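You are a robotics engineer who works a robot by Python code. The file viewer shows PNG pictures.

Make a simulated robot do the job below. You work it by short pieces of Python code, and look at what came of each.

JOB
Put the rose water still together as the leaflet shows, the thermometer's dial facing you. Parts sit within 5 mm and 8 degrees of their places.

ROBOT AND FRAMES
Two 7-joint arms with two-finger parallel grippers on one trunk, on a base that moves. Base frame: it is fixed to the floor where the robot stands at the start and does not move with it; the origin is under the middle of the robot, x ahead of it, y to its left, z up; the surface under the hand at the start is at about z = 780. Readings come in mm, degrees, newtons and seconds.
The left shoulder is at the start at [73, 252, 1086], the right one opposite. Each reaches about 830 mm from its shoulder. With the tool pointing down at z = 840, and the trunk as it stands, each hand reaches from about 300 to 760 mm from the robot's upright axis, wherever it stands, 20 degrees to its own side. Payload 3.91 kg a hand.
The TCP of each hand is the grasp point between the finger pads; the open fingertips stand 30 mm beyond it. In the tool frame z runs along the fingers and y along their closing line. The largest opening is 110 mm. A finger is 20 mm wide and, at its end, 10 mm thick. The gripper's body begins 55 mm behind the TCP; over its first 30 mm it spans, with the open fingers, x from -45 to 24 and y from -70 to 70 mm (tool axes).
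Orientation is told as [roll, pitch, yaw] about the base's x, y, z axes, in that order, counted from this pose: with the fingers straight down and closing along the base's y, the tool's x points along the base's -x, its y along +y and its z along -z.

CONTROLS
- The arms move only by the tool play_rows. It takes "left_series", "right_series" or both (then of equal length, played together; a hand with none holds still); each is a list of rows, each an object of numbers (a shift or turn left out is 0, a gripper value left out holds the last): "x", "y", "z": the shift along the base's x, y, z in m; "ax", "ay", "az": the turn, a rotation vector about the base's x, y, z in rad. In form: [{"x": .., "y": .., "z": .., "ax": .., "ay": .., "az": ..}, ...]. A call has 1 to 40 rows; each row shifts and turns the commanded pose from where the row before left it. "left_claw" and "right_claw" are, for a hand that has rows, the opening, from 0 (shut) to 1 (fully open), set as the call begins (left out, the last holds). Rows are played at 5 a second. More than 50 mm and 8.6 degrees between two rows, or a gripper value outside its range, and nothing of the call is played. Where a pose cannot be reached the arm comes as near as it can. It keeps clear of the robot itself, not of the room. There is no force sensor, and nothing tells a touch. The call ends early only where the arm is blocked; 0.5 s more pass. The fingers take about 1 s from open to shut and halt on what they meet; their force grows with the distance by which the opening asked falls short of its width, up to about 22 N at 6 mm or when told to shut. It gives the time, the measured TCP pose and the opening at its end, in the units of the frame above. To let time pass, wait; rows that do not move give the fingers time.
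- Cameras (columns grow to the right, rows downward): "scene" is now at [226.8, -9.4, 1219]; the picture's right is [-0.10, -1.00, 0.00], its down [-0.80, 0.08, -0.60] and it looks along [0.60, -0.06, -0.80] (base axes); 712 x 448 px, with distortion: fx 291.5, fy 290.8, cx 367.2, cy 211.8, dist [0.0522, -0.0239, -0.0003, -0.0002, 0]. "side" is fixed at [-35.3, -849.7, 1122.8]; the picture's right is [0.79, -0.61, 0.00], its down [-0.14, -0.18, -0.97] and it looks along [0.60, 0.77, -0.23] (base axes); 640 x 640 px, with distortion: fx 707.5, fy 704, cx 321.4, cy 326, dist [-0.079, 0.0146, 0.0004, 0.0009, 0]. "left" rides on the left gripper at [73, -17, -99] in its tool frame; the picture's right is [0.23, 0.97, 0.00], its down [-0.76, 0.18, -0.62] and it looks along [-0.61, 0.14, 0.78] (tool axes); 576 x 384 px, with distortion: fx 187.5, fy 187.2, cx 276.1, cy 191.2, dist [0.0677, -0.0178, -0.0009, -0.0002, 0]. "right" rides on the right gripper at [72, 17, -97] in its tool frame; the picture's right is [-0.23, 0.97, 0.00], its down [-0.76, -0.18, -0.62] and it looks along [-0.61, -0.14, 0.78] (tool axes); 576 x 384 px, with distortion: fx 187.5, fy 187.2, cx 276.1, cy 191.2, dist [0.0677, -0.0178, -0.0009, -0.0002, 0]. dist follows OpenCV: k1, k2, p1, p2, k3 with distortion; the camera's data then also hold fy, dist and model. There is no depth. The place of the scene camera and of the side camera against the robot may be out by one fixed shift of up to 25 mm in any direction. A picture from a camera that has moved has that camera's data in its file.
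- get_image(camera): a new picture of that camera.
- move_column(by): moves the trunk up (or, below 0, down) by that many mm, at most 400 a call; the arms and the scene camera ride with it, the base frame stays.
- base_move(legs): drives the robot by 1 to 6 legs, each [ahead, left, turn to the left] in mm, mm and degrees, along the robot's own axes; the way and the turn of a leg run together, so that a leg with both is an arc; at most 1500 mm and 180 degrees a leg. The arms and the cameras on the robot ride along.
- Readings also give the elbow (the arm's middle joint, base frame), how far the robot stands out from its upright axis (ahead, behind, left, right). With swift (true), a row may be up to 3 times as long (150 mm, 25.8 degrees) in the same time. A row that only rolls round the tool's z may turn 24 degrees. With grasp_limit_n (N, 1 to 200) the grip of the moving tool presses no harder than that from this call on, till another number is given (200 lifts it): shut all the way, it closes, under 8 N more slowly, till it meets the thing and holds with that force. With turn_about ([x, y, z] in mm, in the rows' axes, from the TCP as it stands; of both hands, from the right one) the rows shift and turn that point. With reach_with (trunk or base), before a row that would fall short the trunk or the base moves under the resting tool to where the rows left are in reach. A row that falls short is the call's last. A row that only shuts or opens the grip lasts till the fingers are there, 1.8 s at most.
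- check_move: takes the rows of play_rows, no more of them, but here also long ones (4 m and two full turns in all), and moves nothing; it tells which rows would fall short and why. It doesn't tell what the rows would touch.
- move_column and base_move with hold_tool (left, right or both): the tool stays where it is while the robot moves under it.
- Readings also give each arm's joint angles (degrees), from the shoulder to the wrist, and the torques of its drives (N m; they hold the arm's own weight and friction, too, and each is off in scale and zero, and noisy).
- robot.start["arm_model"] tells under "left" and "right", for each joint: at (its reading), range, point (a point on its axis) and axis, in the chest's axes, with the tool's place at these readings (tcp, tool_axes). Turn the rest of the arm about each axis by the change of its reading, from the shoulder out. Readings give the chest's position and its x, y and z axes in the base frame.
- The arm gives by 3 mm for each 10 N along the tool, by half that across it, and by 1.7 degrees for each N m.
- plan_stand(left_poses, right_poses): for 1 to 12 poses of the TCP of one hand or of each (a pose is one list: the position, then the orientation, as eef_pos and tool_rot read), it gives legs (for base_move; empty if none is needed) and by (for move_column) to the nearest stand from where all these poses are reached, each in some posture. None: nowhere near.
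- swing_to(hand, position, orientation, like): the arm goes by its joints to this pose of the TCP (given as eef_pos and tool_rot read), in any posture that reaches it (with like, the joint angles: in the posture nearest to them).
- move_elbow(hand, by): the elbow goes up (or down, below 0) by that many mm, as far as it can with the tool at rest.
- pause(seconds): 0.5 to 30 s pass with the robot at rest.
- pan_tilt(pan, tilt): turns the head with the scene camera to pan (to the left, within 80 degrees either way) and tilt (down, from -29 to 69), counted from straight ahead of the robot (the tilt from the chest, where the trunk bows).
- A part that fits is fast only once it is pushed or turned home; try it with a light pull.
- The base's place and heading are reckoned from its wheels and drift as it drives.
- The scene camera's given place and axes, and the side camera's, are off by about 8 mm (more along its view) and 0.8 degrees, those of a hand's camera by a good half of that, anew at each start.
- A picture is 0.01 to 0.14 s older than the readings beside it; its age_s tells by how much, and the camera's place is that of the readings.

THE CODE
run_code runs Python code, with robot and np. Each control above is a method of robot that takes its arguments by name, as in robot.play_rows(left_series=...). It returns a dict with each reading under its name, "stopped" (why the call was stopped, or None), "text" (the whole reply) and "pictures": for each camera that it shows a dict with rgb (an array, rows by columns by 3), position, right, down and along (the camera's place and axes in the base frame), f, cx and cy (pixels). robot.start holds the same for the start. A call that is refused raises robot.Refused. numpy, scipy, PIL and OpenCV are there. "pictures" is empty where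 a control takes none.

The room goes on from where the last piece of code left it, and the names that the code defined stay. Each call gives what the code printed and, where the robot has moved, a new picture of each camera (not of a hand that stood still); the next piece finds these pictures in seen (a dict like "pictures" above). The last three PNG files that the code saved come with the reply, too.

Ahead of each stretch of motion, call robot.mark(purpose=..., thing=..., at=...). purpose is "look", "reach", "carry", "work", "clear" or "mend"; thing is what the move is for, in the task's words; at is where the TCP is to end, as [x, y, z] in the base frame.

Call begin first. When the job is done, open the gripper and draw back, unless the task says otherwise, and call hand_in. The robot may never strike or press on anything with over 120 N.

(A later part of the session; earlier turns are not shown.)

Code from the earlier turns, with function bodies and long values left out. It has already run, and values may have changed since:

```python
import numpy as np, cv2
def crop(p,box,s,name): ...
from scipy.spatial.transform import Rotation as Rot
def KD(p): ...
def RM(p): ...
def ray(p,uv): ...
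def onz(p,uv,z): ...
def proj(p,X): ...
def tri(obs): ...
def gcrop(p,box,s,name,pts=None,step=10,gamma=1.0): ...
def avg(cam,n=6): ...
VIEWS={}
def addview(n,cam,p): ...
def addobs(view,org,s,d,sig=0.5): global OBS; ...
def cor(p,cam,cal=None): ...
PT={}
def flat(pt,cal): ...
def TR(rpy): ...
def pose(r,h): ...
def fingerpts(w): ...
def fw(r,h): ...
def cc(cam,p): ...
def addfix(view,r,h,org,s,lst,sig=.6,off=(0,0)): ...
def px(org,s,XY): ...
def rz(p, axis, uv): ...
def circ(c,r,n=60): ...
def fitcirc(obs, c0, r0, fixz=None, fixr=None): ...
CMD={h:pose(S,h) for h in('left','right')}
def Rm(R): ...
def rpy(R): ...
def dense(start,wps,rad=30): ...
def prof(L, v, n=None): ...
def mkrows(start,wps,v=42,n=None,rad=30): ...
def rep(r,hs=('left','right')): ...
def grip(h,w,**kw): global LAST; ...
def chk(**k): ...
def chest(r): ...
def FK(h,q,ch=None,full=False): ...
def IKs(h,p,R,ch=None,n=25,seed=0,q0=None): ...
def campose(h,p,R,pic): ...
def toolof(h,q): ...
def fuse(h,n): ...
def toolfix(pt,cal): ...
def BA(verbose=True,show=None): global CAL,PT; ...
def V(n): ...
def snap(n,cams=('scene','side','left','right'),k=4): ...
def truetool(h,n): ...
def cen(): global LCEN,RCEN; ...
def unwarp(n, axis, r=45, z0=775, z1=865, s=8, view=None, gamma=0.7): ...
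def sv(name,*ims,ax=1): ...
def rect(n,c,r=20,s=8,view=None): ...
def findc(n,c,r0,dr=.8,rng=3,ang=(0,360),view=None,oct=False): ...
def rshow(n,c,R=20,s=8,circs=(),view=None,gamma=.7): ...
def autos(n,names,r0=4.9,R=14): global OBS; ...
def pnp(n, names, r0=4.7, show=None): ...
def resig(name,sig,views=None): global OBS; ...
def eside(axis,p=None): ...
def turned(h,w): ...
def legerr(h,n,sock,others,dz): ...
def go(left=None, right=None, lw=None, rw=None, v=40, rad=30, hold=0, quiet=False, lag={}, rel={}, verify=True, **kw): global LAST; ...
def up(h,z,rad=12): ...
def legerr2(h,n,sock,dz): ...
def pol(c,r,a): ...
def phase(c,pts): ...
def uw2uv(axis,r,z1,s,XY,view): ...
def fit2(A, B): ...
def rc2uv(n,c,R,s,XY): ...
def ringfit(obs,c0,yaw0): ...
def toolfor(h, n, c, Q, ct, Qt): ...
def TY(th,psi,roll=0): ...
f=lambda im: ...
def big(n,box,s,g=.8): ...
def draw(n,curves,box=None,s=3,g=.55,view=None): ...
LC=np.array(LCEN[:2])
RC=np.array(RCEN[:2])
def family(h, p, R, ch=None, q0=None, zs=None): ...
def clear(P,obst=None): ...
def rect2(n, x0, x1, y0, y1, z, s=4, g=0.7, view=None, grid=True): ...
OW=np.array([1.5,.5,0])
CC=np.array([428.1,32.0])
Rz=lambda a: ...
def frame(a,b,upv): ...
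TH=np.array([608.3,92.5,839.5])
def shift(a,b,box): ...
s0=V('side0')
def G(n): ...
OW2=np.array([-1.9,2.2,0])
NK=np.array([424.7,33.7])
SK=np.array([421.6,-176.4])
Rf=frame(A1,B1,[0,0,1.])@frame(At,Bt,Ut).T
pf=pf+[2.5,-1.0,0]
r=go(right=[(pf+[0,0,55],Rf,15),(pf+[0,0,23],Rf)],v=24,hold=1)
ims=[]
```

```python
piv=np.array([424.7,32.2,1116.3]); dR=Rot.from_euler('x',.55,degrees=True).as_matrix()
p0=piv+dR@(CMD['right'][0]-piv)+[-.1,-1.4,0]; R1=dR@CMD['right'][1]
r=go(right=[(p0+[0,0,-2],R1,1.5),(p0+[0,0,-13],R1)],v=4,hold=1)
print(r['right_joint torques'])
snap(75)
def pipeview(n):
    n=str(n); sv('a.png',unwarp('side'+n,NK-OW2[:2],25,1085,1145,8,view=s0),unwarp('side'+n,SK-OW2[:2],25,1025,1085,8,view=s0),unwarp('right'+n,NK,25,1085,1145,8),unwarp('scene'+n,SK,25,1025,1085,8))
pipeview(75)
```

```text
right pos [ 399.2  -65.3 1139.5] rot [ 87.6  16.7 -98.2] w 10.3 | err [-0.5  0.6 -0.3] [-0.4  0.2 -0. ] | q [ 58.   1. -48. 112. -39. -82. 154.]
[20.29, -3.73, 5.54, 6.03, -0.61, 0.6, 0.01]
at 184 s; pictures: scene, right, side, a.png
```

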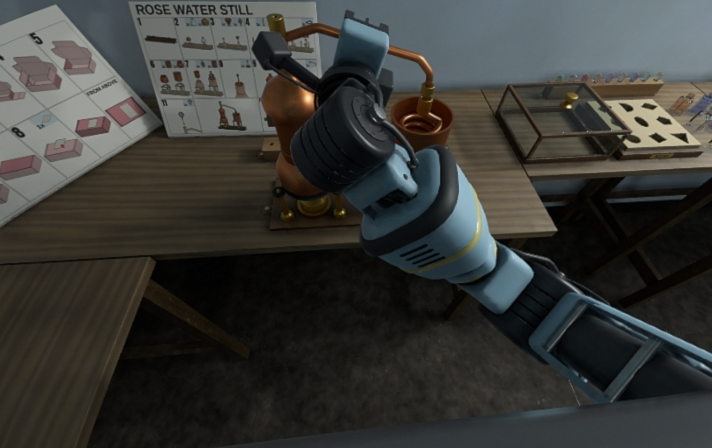

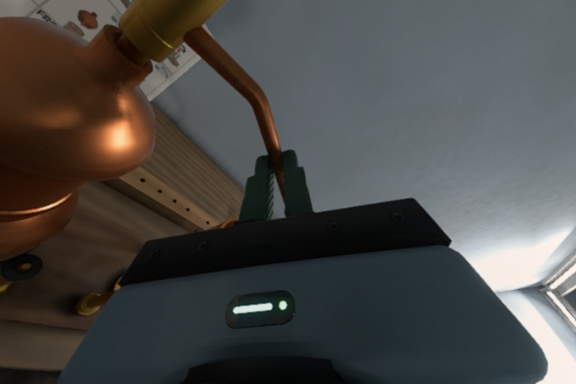

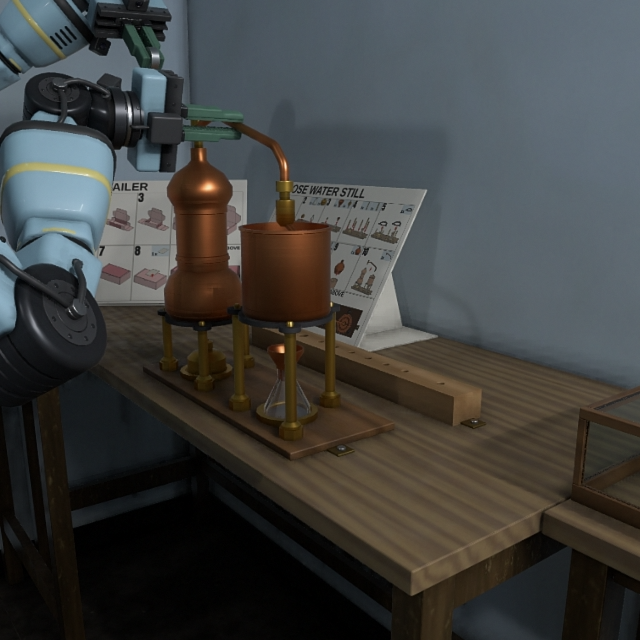

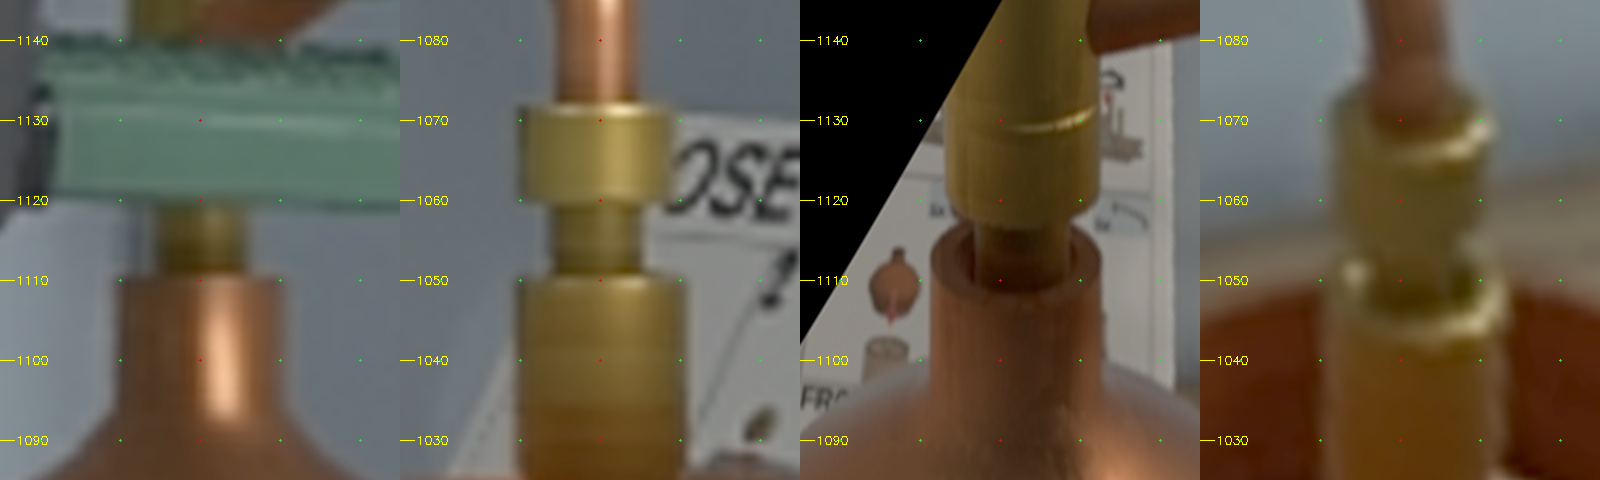

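```python
robot.mark(purpose='work',thing='swan-neck pipe',at=list(CMD['right'][0]+[0,0,-9]))
r=go(right=[(CMD['right'][0]+[0,0,-11.5],)],v=4,hold=1)
print(r['right_joint torques'])
snap(76); pipeview(76)
```

```text
right pos [ 398.4  -65.8 1131.2] rot [ 88.   17.  -98.2] w 10.3 | err [-1.3  0.1  2.9] [-0.2 -0.2 -0.1] | q [ 57.   2. -48. 111. -41. -80. 155.]
[15.85, -2.5, 3.96, 4.28, -0.11, 0.15, 0.08]
at 185 s; pictures: scene, right, side, a.png
```

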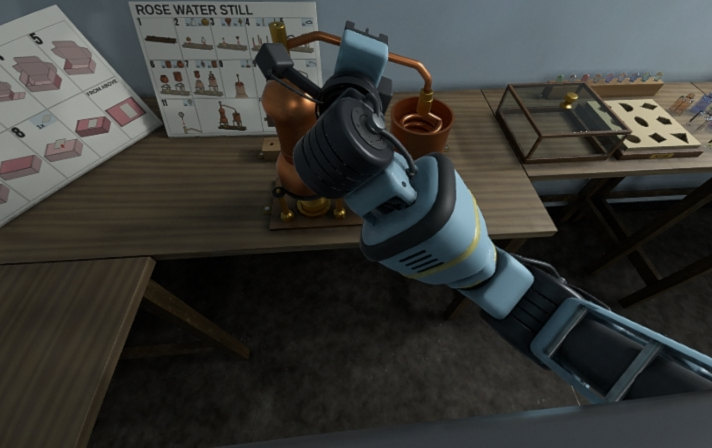

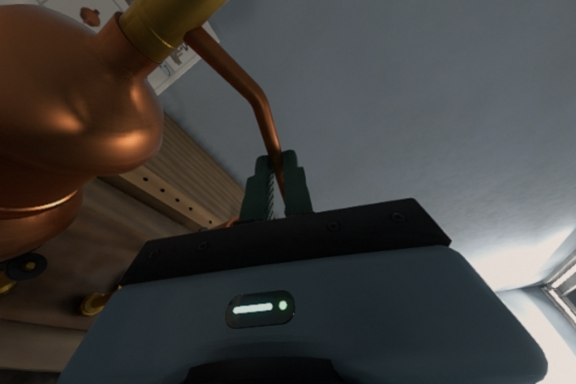

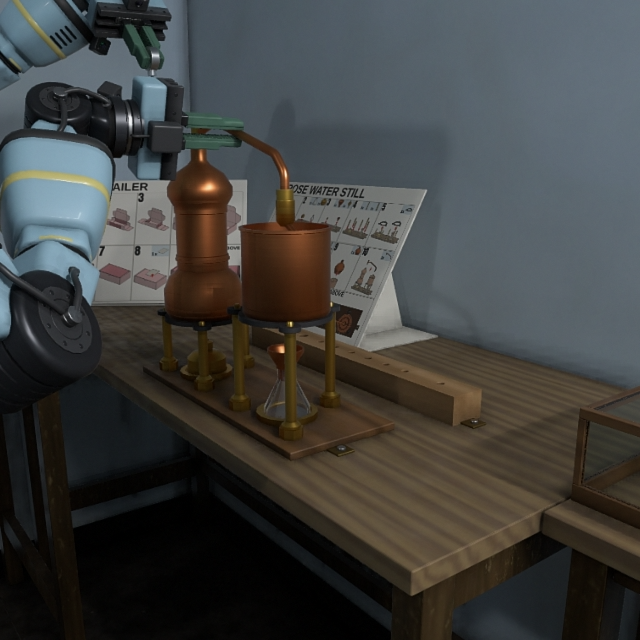

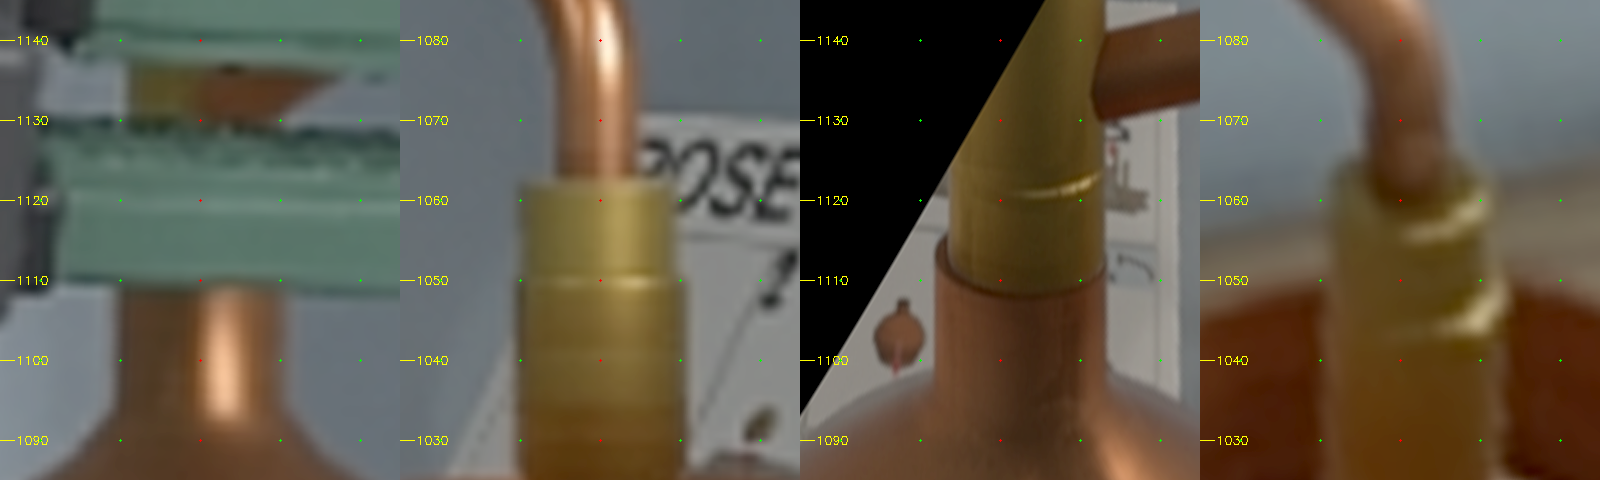

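```python
p70,R70=truetool('left',70); THt=R70.T@(TH+[0,0,0]-p70); Zt=R70.T@np.array([0,0,1.])
pl_,Rl_=truetool('left',76); THn=pl_+Rl_@THt; print(THt,THn,Rl_@Zt)
sv('a.png',unwarp('left76',THn,25,THn[2]-55,THn[2]+25,8),unwarp('left71',truetool('left',71)[0]+truetool('left',71)[1]@THt,25,1200-55,1200+25,8),unwarp('side76',THn-OW2,25,THn[2]-55,THn[2]+25,8,view=s0))
sv('b.png',unwarp('left76',NK,25,1125,1180,8),unwarp('scene76',NK,25,1125,1180,8),rshow('left76',np.r_[NK,1157.5],27.5,8,[(np.r_[NK,1157.5],9.8)]))
```

```text
[-0.4  1.5 22.8] [ 412.2  144.9 1237.6] [-0.  0.  1.]
at 185 s; pictures: a.png, b.png
```

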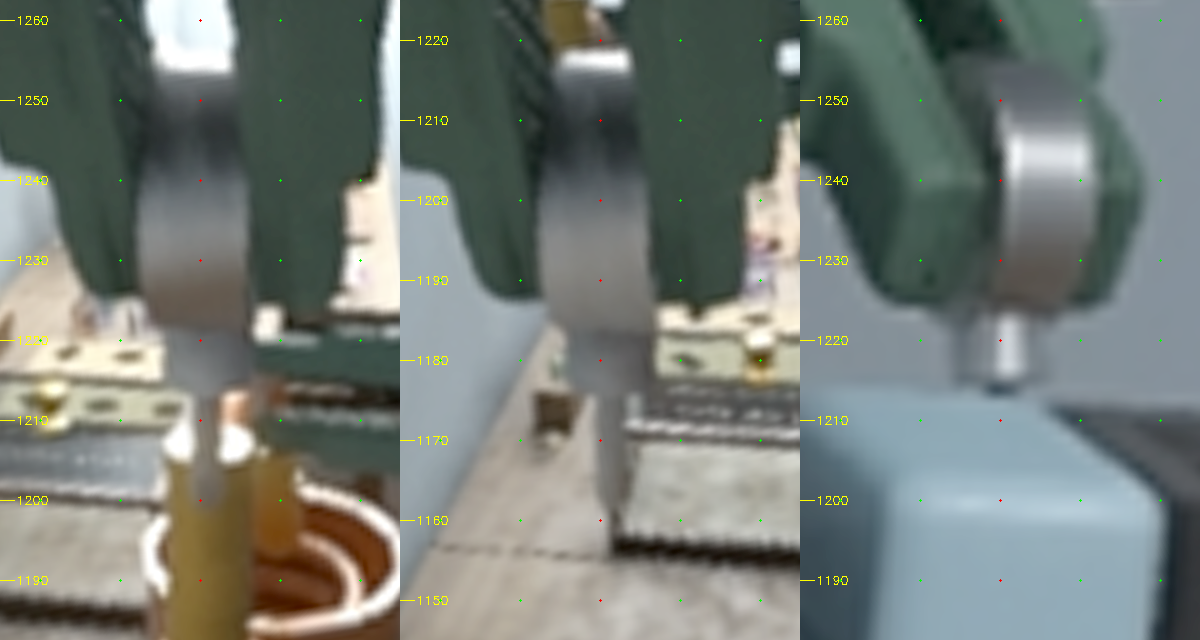

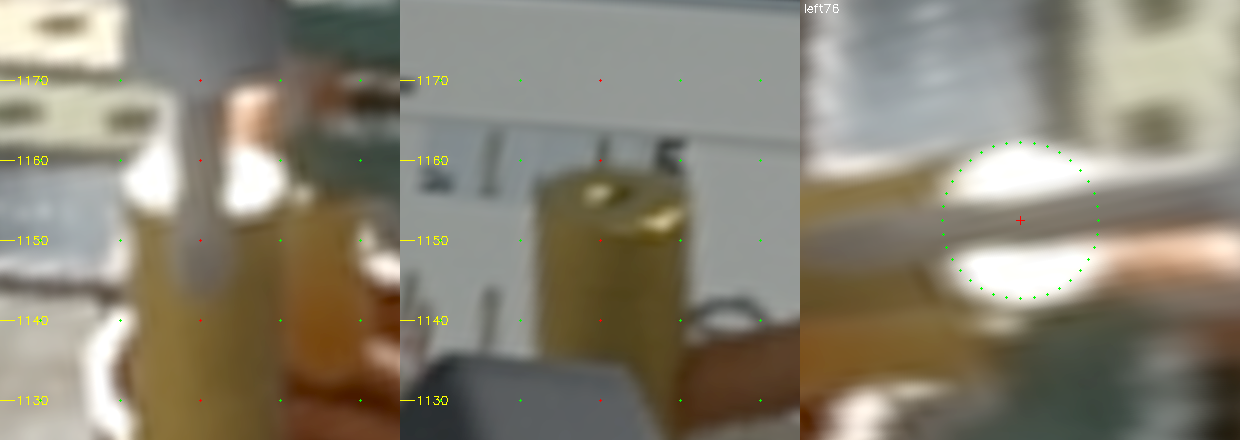

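```python
Rth=Rz(-0.3)@R70
TE=np.array([424.6,32.3])
hov=np.r_[TE,1201.0]-Rth@THt
r=go(left=[(hov+[0,4,22],Rth,12),(hov,Rth)],right=[(CMD['right'][0]+[0,0,-2.5],)],v=24,hold=1)
print(r['right_joint torques'],r['left_elbow'])
snap(77)
def thview(n,z0=1140,z1=1200):
    n=str(n); sv('b.png',unwarp('side'+n,TE-OW2[:2],20,z0,z1,9,view=s0),unwarp('left'+n,TE,20,z0,z1,9),unwarp('scene'+n,TE,20,z0,z1,9),unwarp('right'+n,TE,20,z0,z1,9))
pipeview(77); thview(77)
```

```text
left pos [ 422.    48.4 1217.8] rot [  0.  -45.2 -90.7] w 11.2 | err [-1.3 -0.4  1. ] [-0.   0.   0.1] | q [104.  22. -51.  68. 103. -90. -42.]
right pos [ 398.3  -65.9 1131. ] rot [ 88.6  17.  -98.1] w 10.3 | err [-1.4  0.   5.2] [-0.2 -0.8 -0.2] | q [ 57.   2. -48. 111. -41. -80. 155.]
[13.57, -2.54, 3.48, 2.93, 0.24, -0.51, 0.04] [203.8, 328.0, 1192.7]
at 187 s; pictures: scene, left, side, a.png, b.png
```

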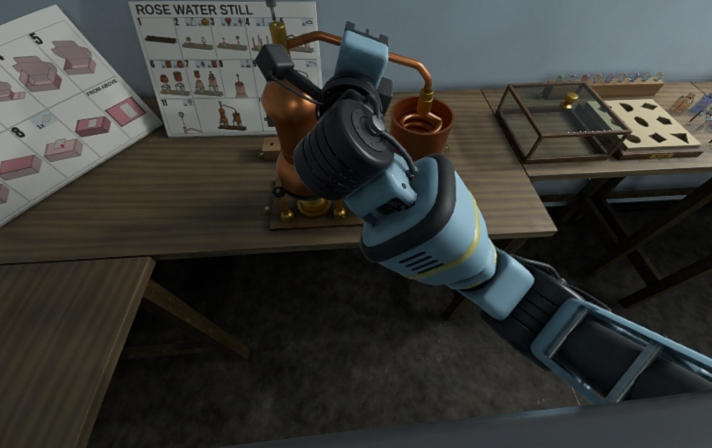

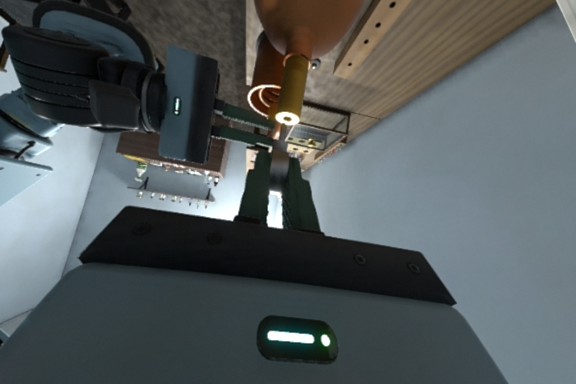

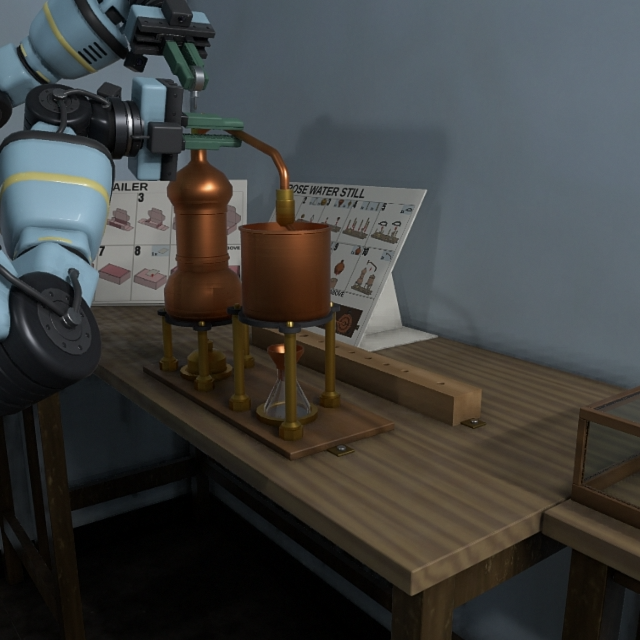

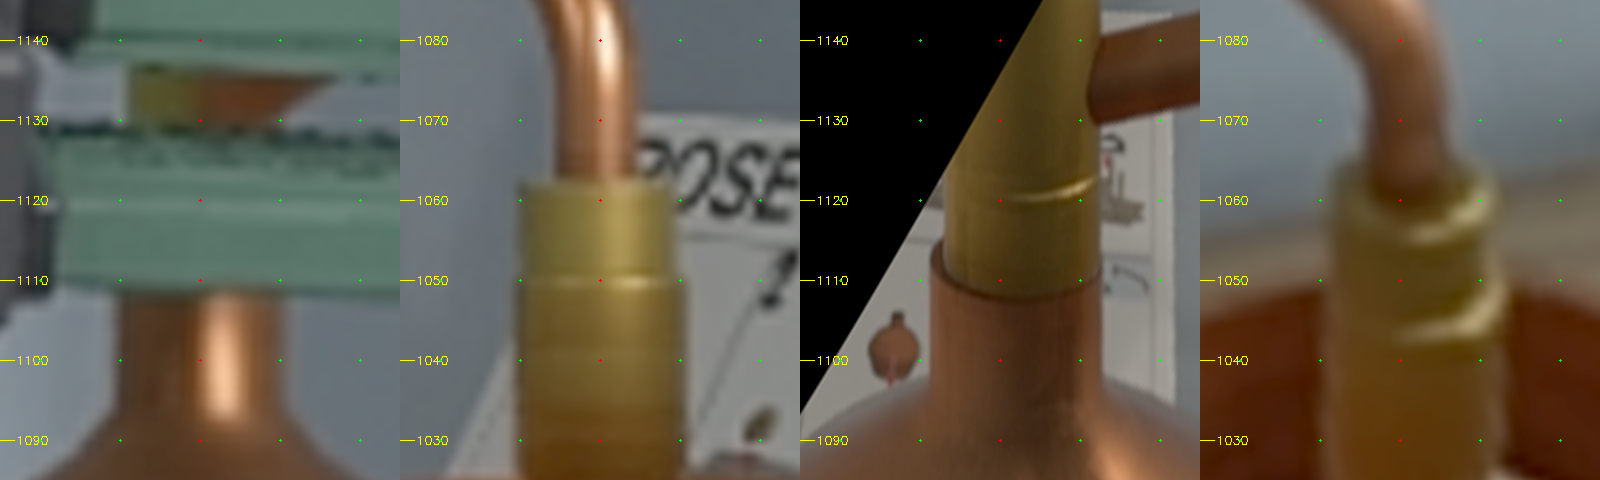

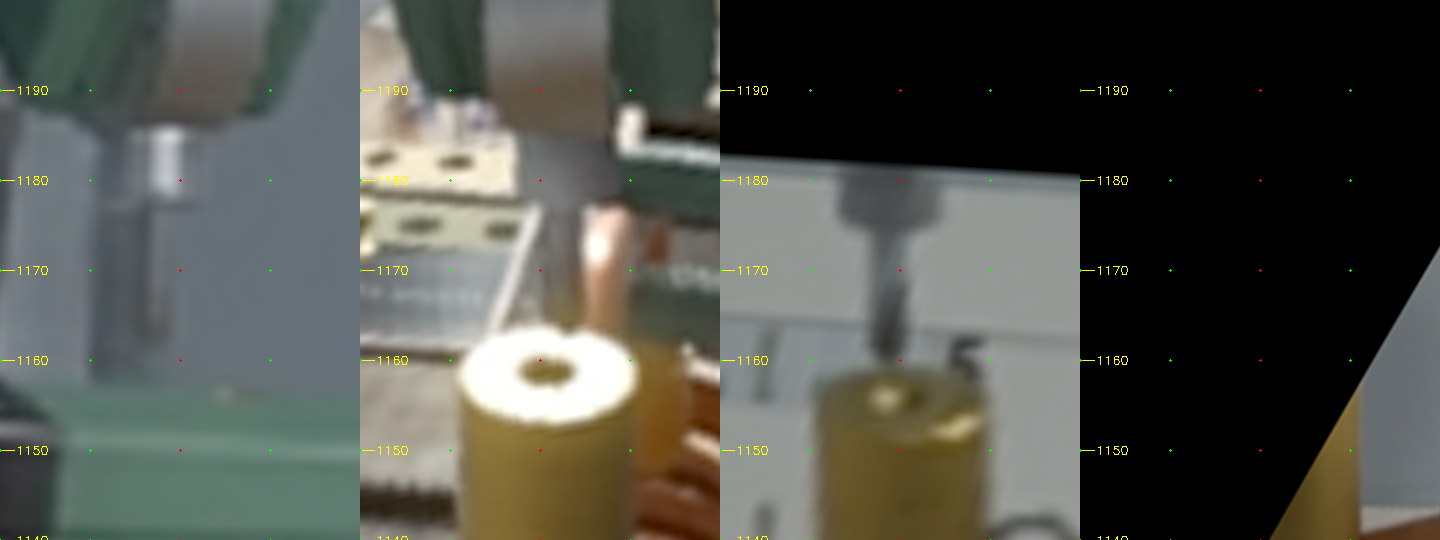

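```python
back=CMD['right'][0]+[0,0,5]-95*CMD['right'][1][:,2]+[0,-12,0]
robot.mark(purpose='clear',thing='swan-neck pipe',at=list(back))
r=go(right=[(back,)],rw=40,rel={'right':5},left=[(CMD['left'][0]+[2.0,-1.7,-1.0],)],v=30,hold=1)
print(r['right_elbow'])
snap(78); pipeview(78); thview(78)
```

```text
left pos [ 424.1   48.1 1215.9] rot [  0.  -45.2 -90.6] w 11.2 | err [-1.2  1.   0.1] [-0.   0.   0.2] | q [104.  21. -51.  67. 103. -90. -42.]
right pos [ 304.   -65.2 1135. ] rot [ 87.8  17.  -98.2] w 40.1 | err [-1.6  0.4  0.6] [-0.1 -0.1 -0.1] | q [ 50.   1. -55. 127. -48. -92. 149.]
[67.1, -258.4, 928.0]
at 189 s; pictures: scene, right, side, a.png, b.png
```

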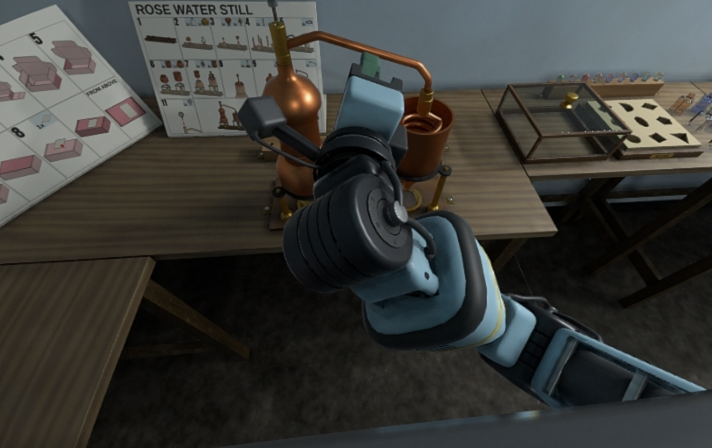

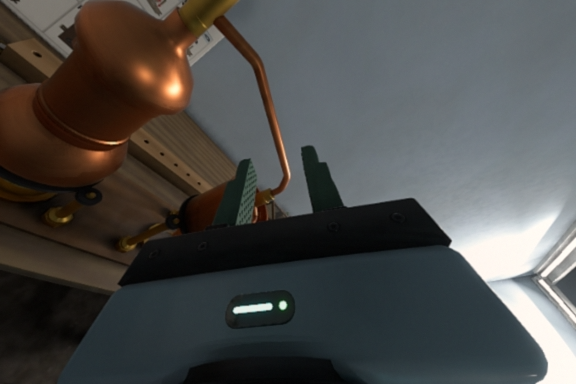

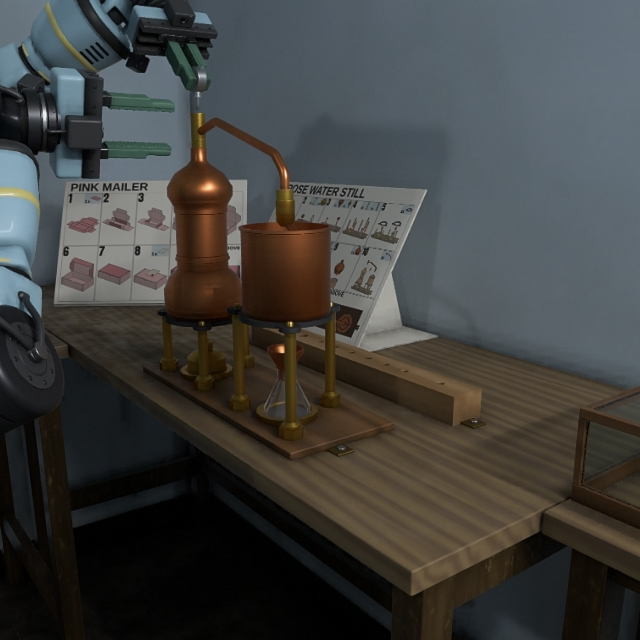

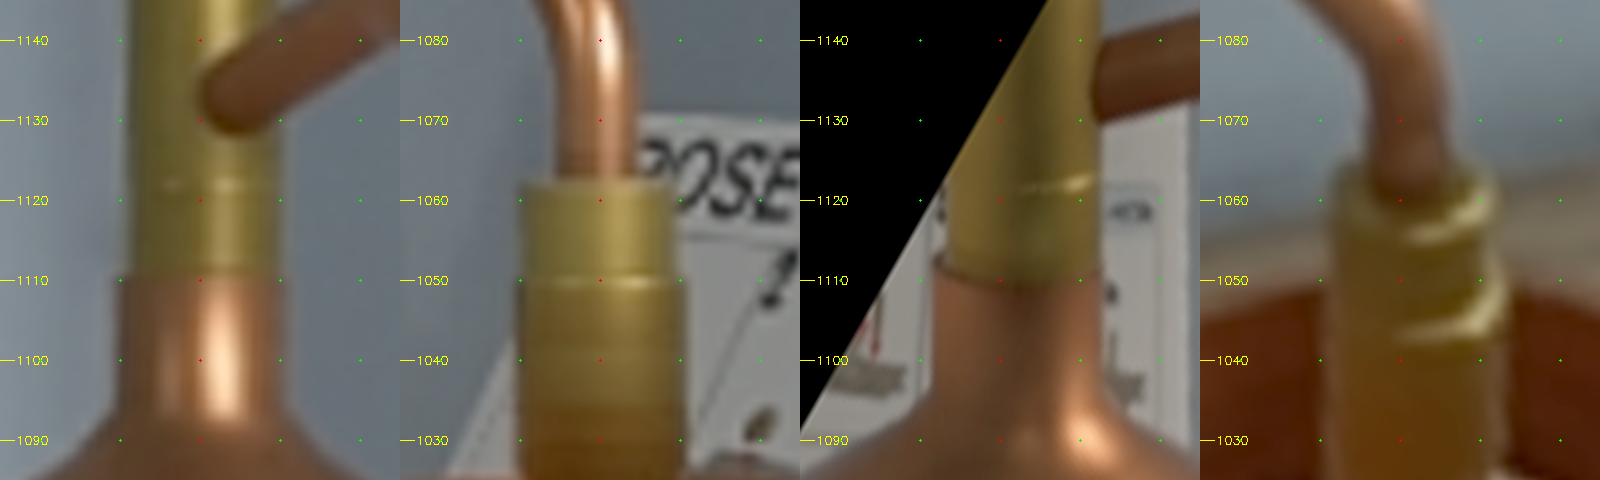

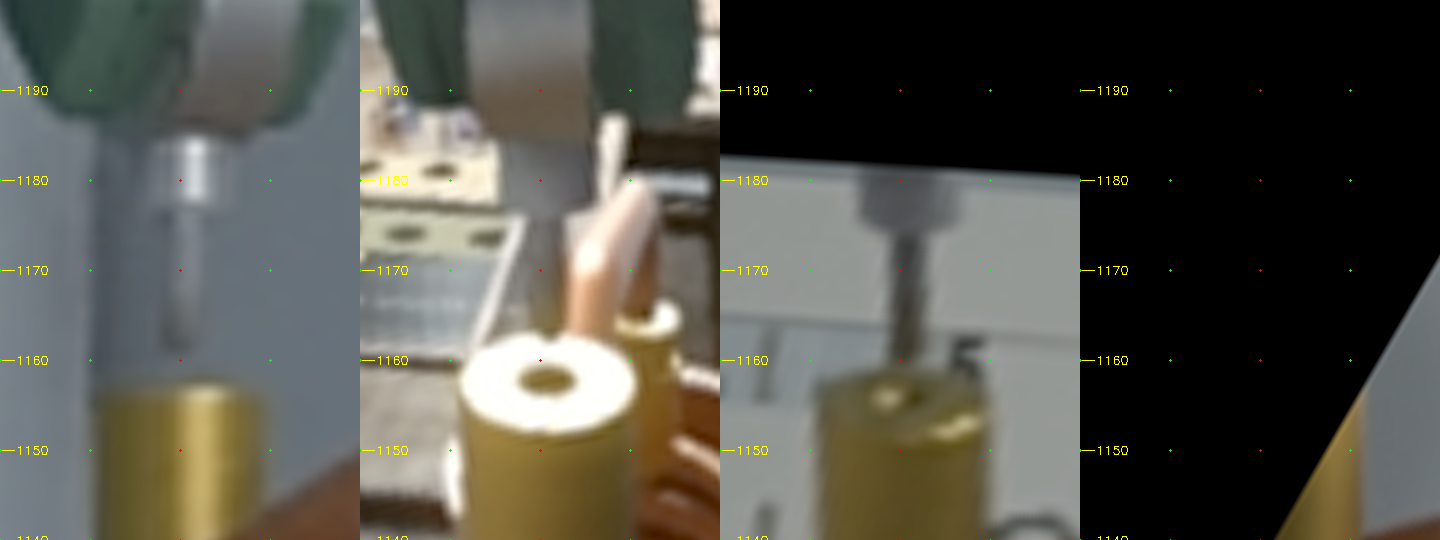

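```python
robot.mark(purpose='carry',thing='thermometer',at=list(CMD['left'][0]+[0,0,-20]))
r=go(left=[(CMD['left'][0]+[0.1,0.15,-11],)],v=4)
print(r['left_joint torques'])
snap(79); thview(79)
```

```text
left pos [ 423.7   48.  1207.5] rot [  0.1 -45.1 -90.6] w 11.2 | err [-1.7  0.8  2.7] [ 0.1 -0.   0.3] | q [103.  22. -51.  68. 102. -90. -42.]
[20.67, 2.57, 4.58, 5.0, 0.39, 0.57, -0.06]
at 190 s; pictures: scene, left, side, b.png
```

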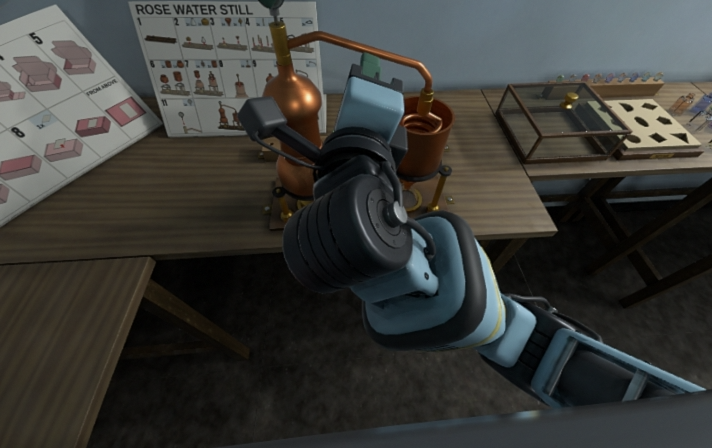

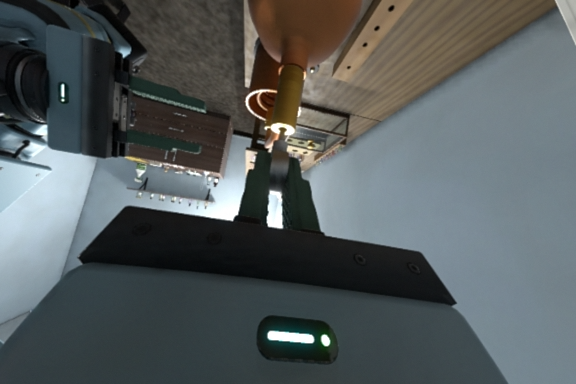

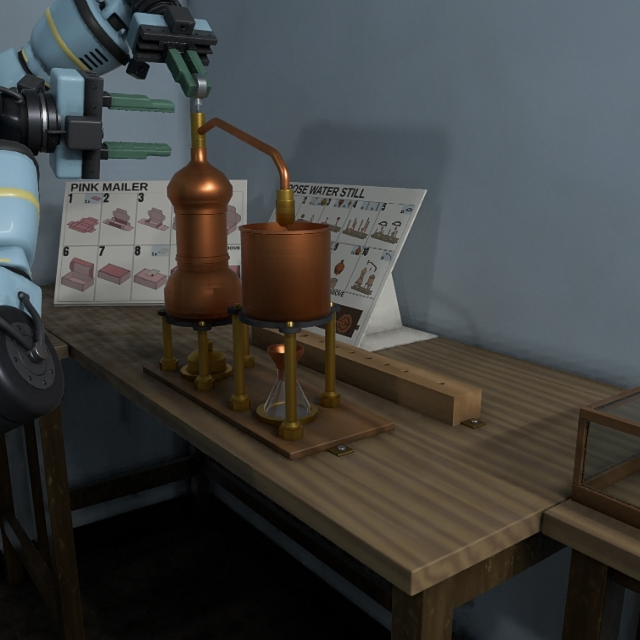

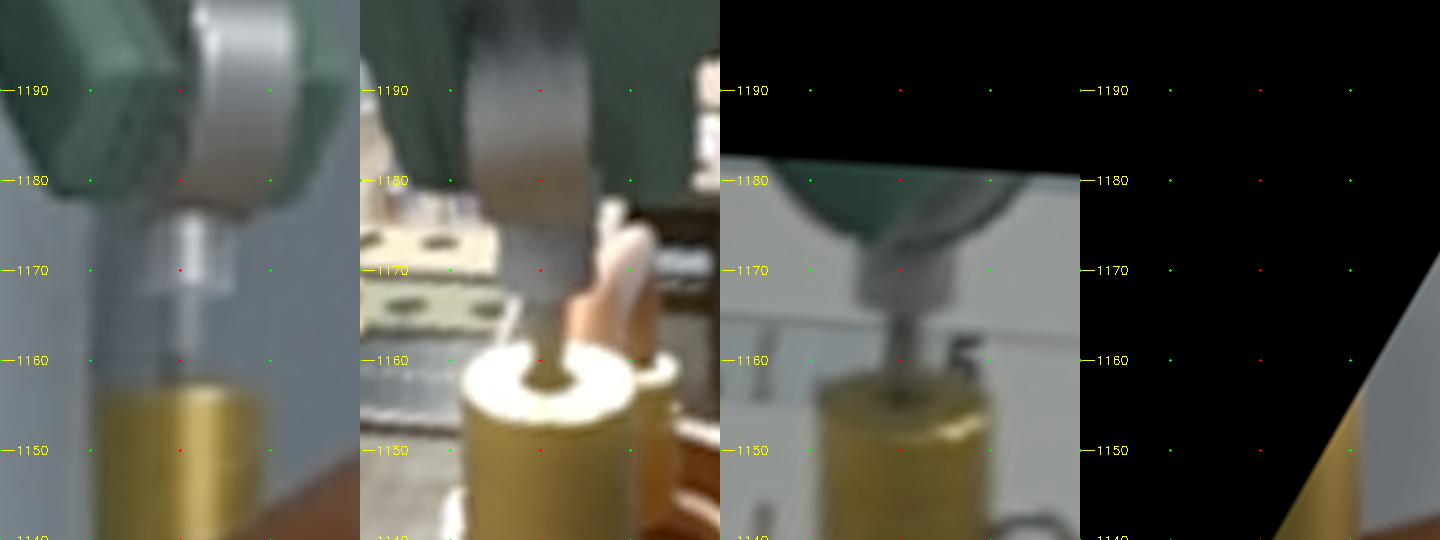

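```python
robot.mark(purpose='work',thing='thermometer',at=list(CMD['left'][0]+[0,0,-10]))
r=go(left=[(CMD['left'][0]+[0,0,-13.5],)],v=4,hold=1)
print(r['left_joint torques'])
snap(80); thview(80)
```

```text
left pos [ 423.9   48.3 1195.1] rot [  0.4 -45.5 -90.9] w 11.2 | err [-1.5  1.1  3.8] [-0.3 -0.2  0.2] | q [101.  22. -51.  70. 102. -89. -43.]
[16.49, 3.16, 2.42, 4.77, -0.01, -0.38, -0.08]
at 192 s; pictures: scene, left, side, b.png
```

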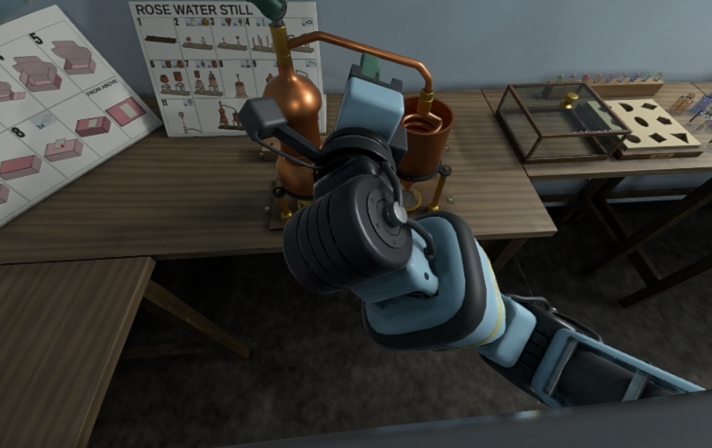

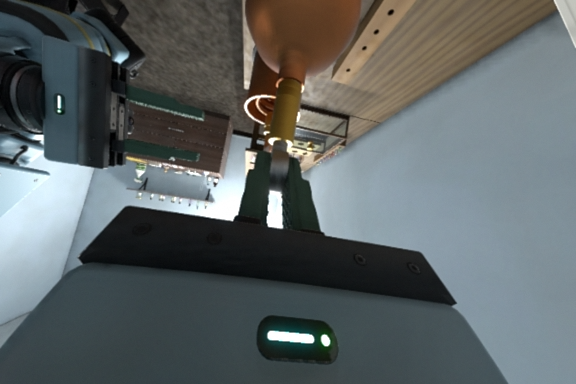

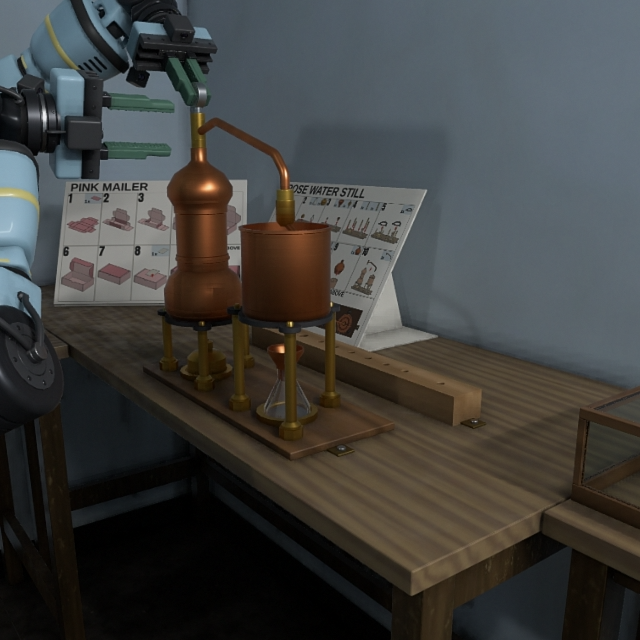

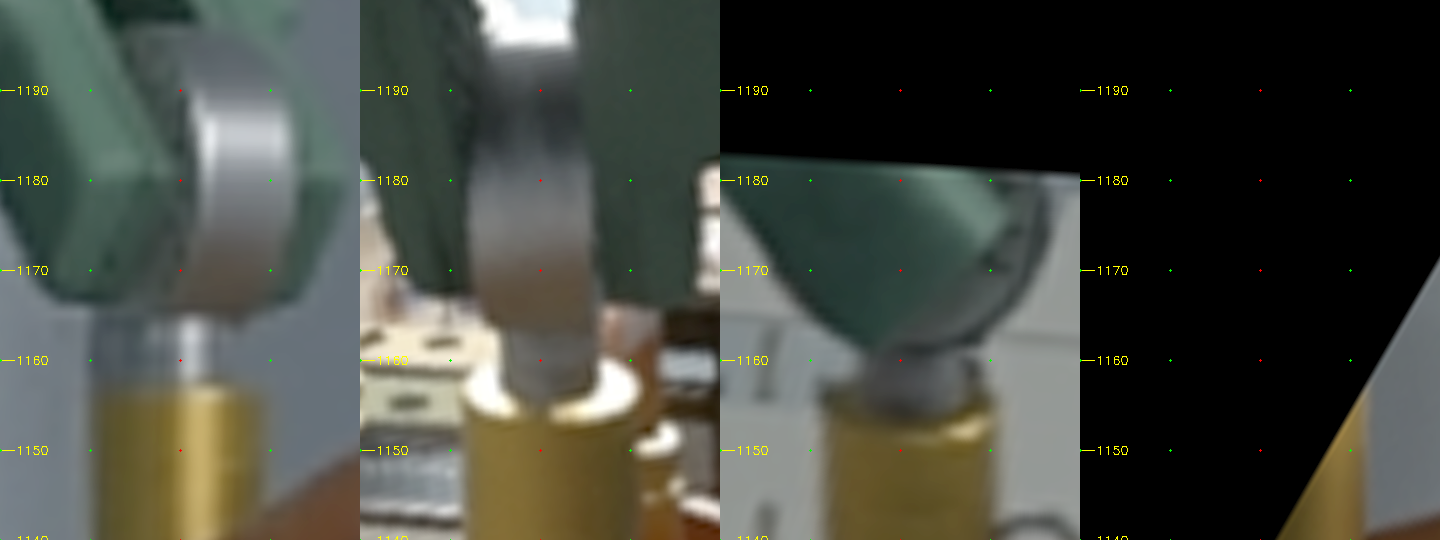

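```python
r=go(left=[(CMD['left'][0]+[0,0,-2.5],)],v=3,hold=1)
print(r['left_joint torques'])
snap(81); thview(81)
print(shift(G('side80'),G('side81'),(190,86,210,116)),shift(G('side78'),G('side81'),(186,118,215,165)))
```

```text
left pos [ 423.8   48.3 1195. ] rot [  0.4 -45.7 -91. ] w 11.2 | err [-1.6  1.1  6.2] [-0.5 -0.2  0.1] | q [101.  22. -51.  70. 102. -88. -43.]
[14.51, 2.77, 1.11, 4.49, -0.28, -0.66, -0.04]
(0.994, array([-0.1, -0. ], dtype=float32)) (0.997, array([-0., -0.], dtype=float32))
at 192 s; pictures: scene, side, b.png
```

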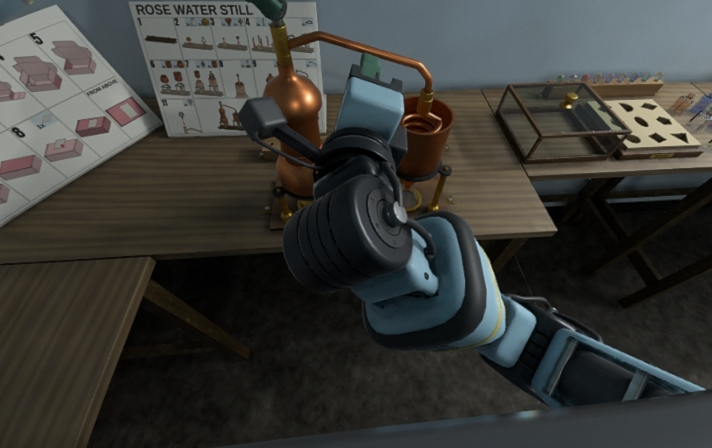

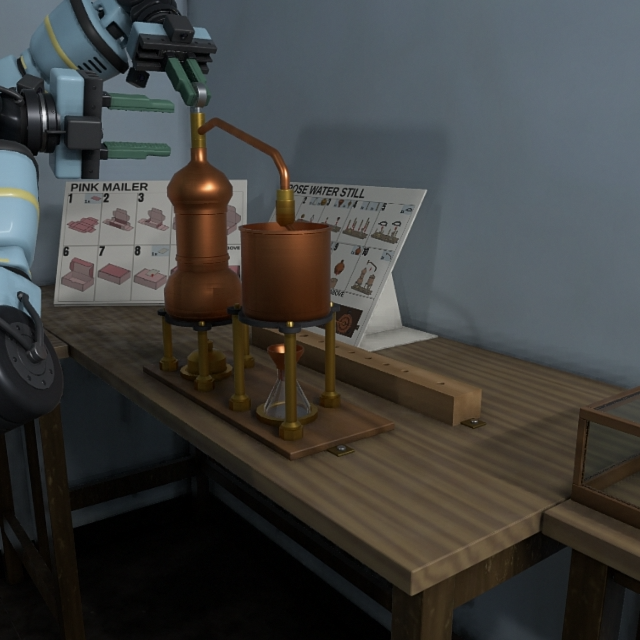

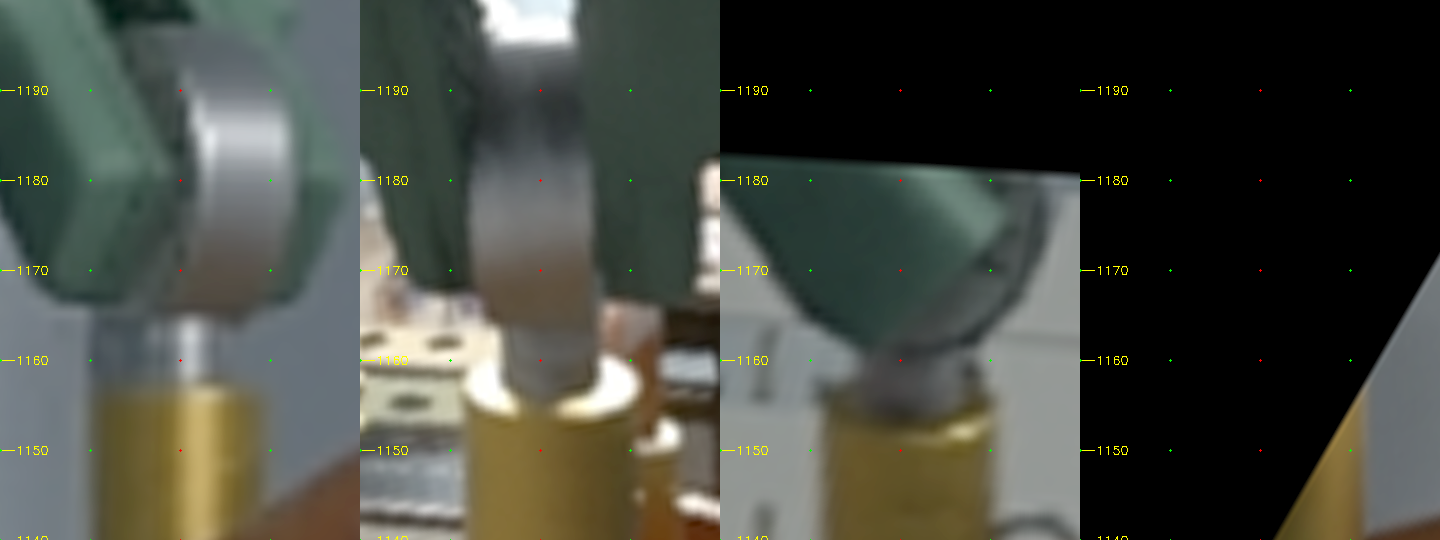

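```python
p0=CMD['left'][0]+[0,0,5]
robot.mark(purpose='clear',thing='thermometer',at=list(p0+[-10,135,55]))
r=go(left=[(p0+[0,40,35],None,20),(p0+[-10,135,55],)],lw=50,rel={'left':5},v=30,hold=1)
snap(82)
sv('a.png',big('side82',(130,70,410,470),2.4,.7))
sv('b.png',unwarp('side82',TE-OW2[:2],25,1140,1210,8,view=s0),unwarp('left82',TE,25,1140,1210,8),unwarp('scene82',TE,25,1140,1210,8))
```

```text
left pos [ 414.   181.6 1249.1] rot [ -0.1 -45.  -90.6] w 50.2 | err [-1.4 -0.6  0.3] [0.2 0.1 0.1] | q [ 106.   33.  -46.   66.  109. -101.  -49.]
at 195 s; pictures: scene, left, side, a.png, b.png
```

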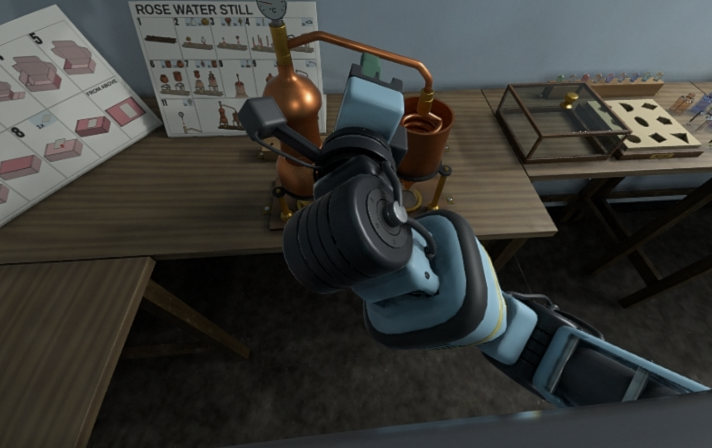

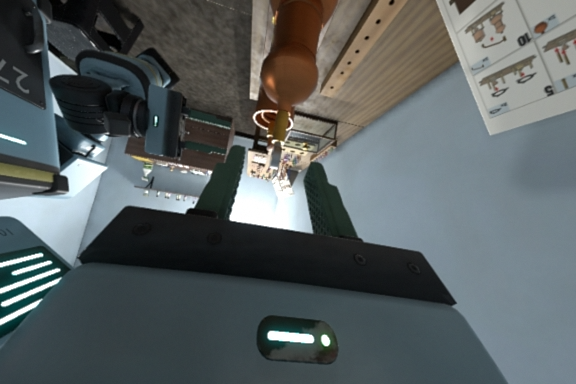

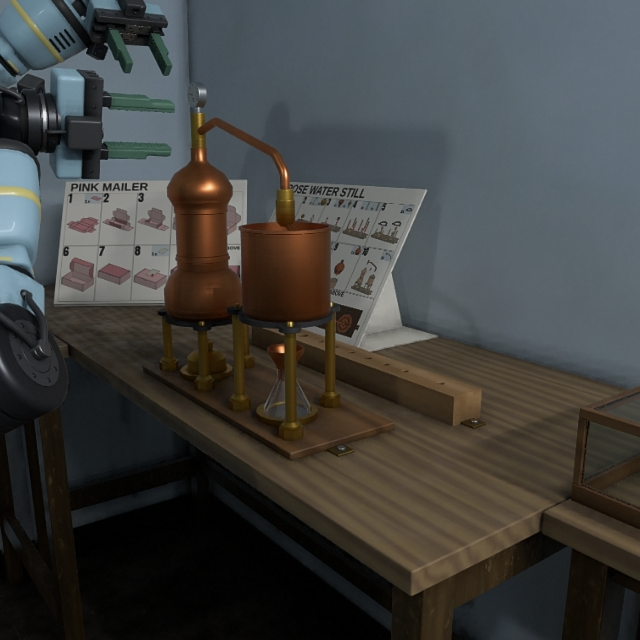

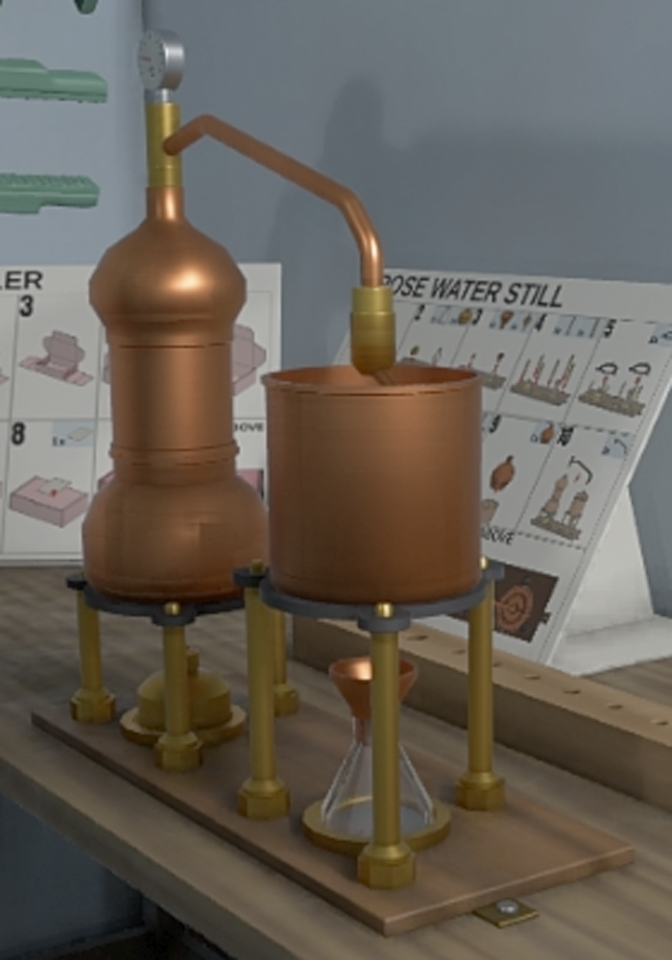

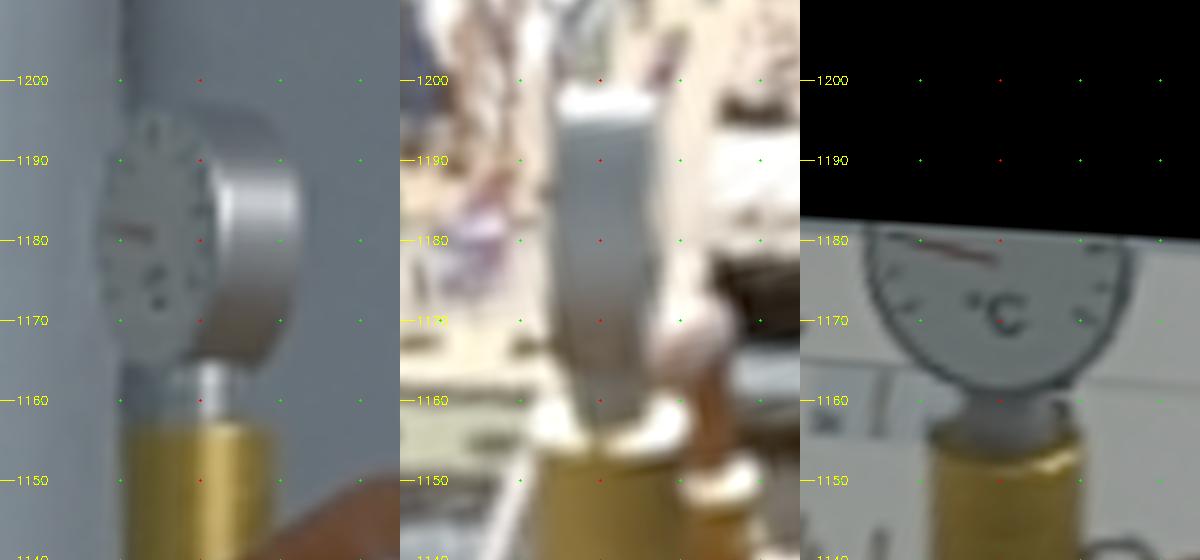

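```python
sv('a.png',unwarp('side82',LC,75,775,1210,2.2,view=s0),unwarp('side82',RC,75,775,1210,2.2,view=s0),unwarp('left82',NK,75,775,1210,2.2),unwarp('right82',NK,75,775,1210,2.2))
for name,box in (('pink leaflet',(62,182,160,250)),('still leaflet',(335,190,425,250)),('glass case',(575,395,640,520)),('rack',(400,370,490,430)),('board',(290,420,398,460))):
    for ref in ('side0','side1'):
        try: print(name,ref,shift(G(ref),G('side82'),box))
        except Exception as e: print(name,ref,'n/a')
sv('b.png',VIEWS['side0'][1]['rgb'],VIEWS['side82'][1]['rgb'])
```

```text
pink leaflet side0 (0.443, array([-0.2, -0.1], dtype=float32))
pink leaflet side1 (0.205, array([-0.3,  0.7], dtype=float32))
still leaflet side0 (0.991, array([-0., -0.], dtype=float32))
still leaflet side1 (0.989, array([ 0., -0.], dtype=float32))
glass case side0 (0.966, array([ 0.1, -0. ], dtype=float32))
glass case side1 (0.967, array([ 0.1, -0. ], dtype=float32))
rack side0 (0.622, array([-0.1, -0.1], dtype=float32))
rack side1 (0.553, array([-0. , -0.2], dtype=float32))
board side0 (0.755, array([ 0.8, -0.3], dtype=float32))
board side1 (0.743, array([ 0.8, -0.3], dtype=float32))
at 195 s; pictures: a.png, b.png
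```

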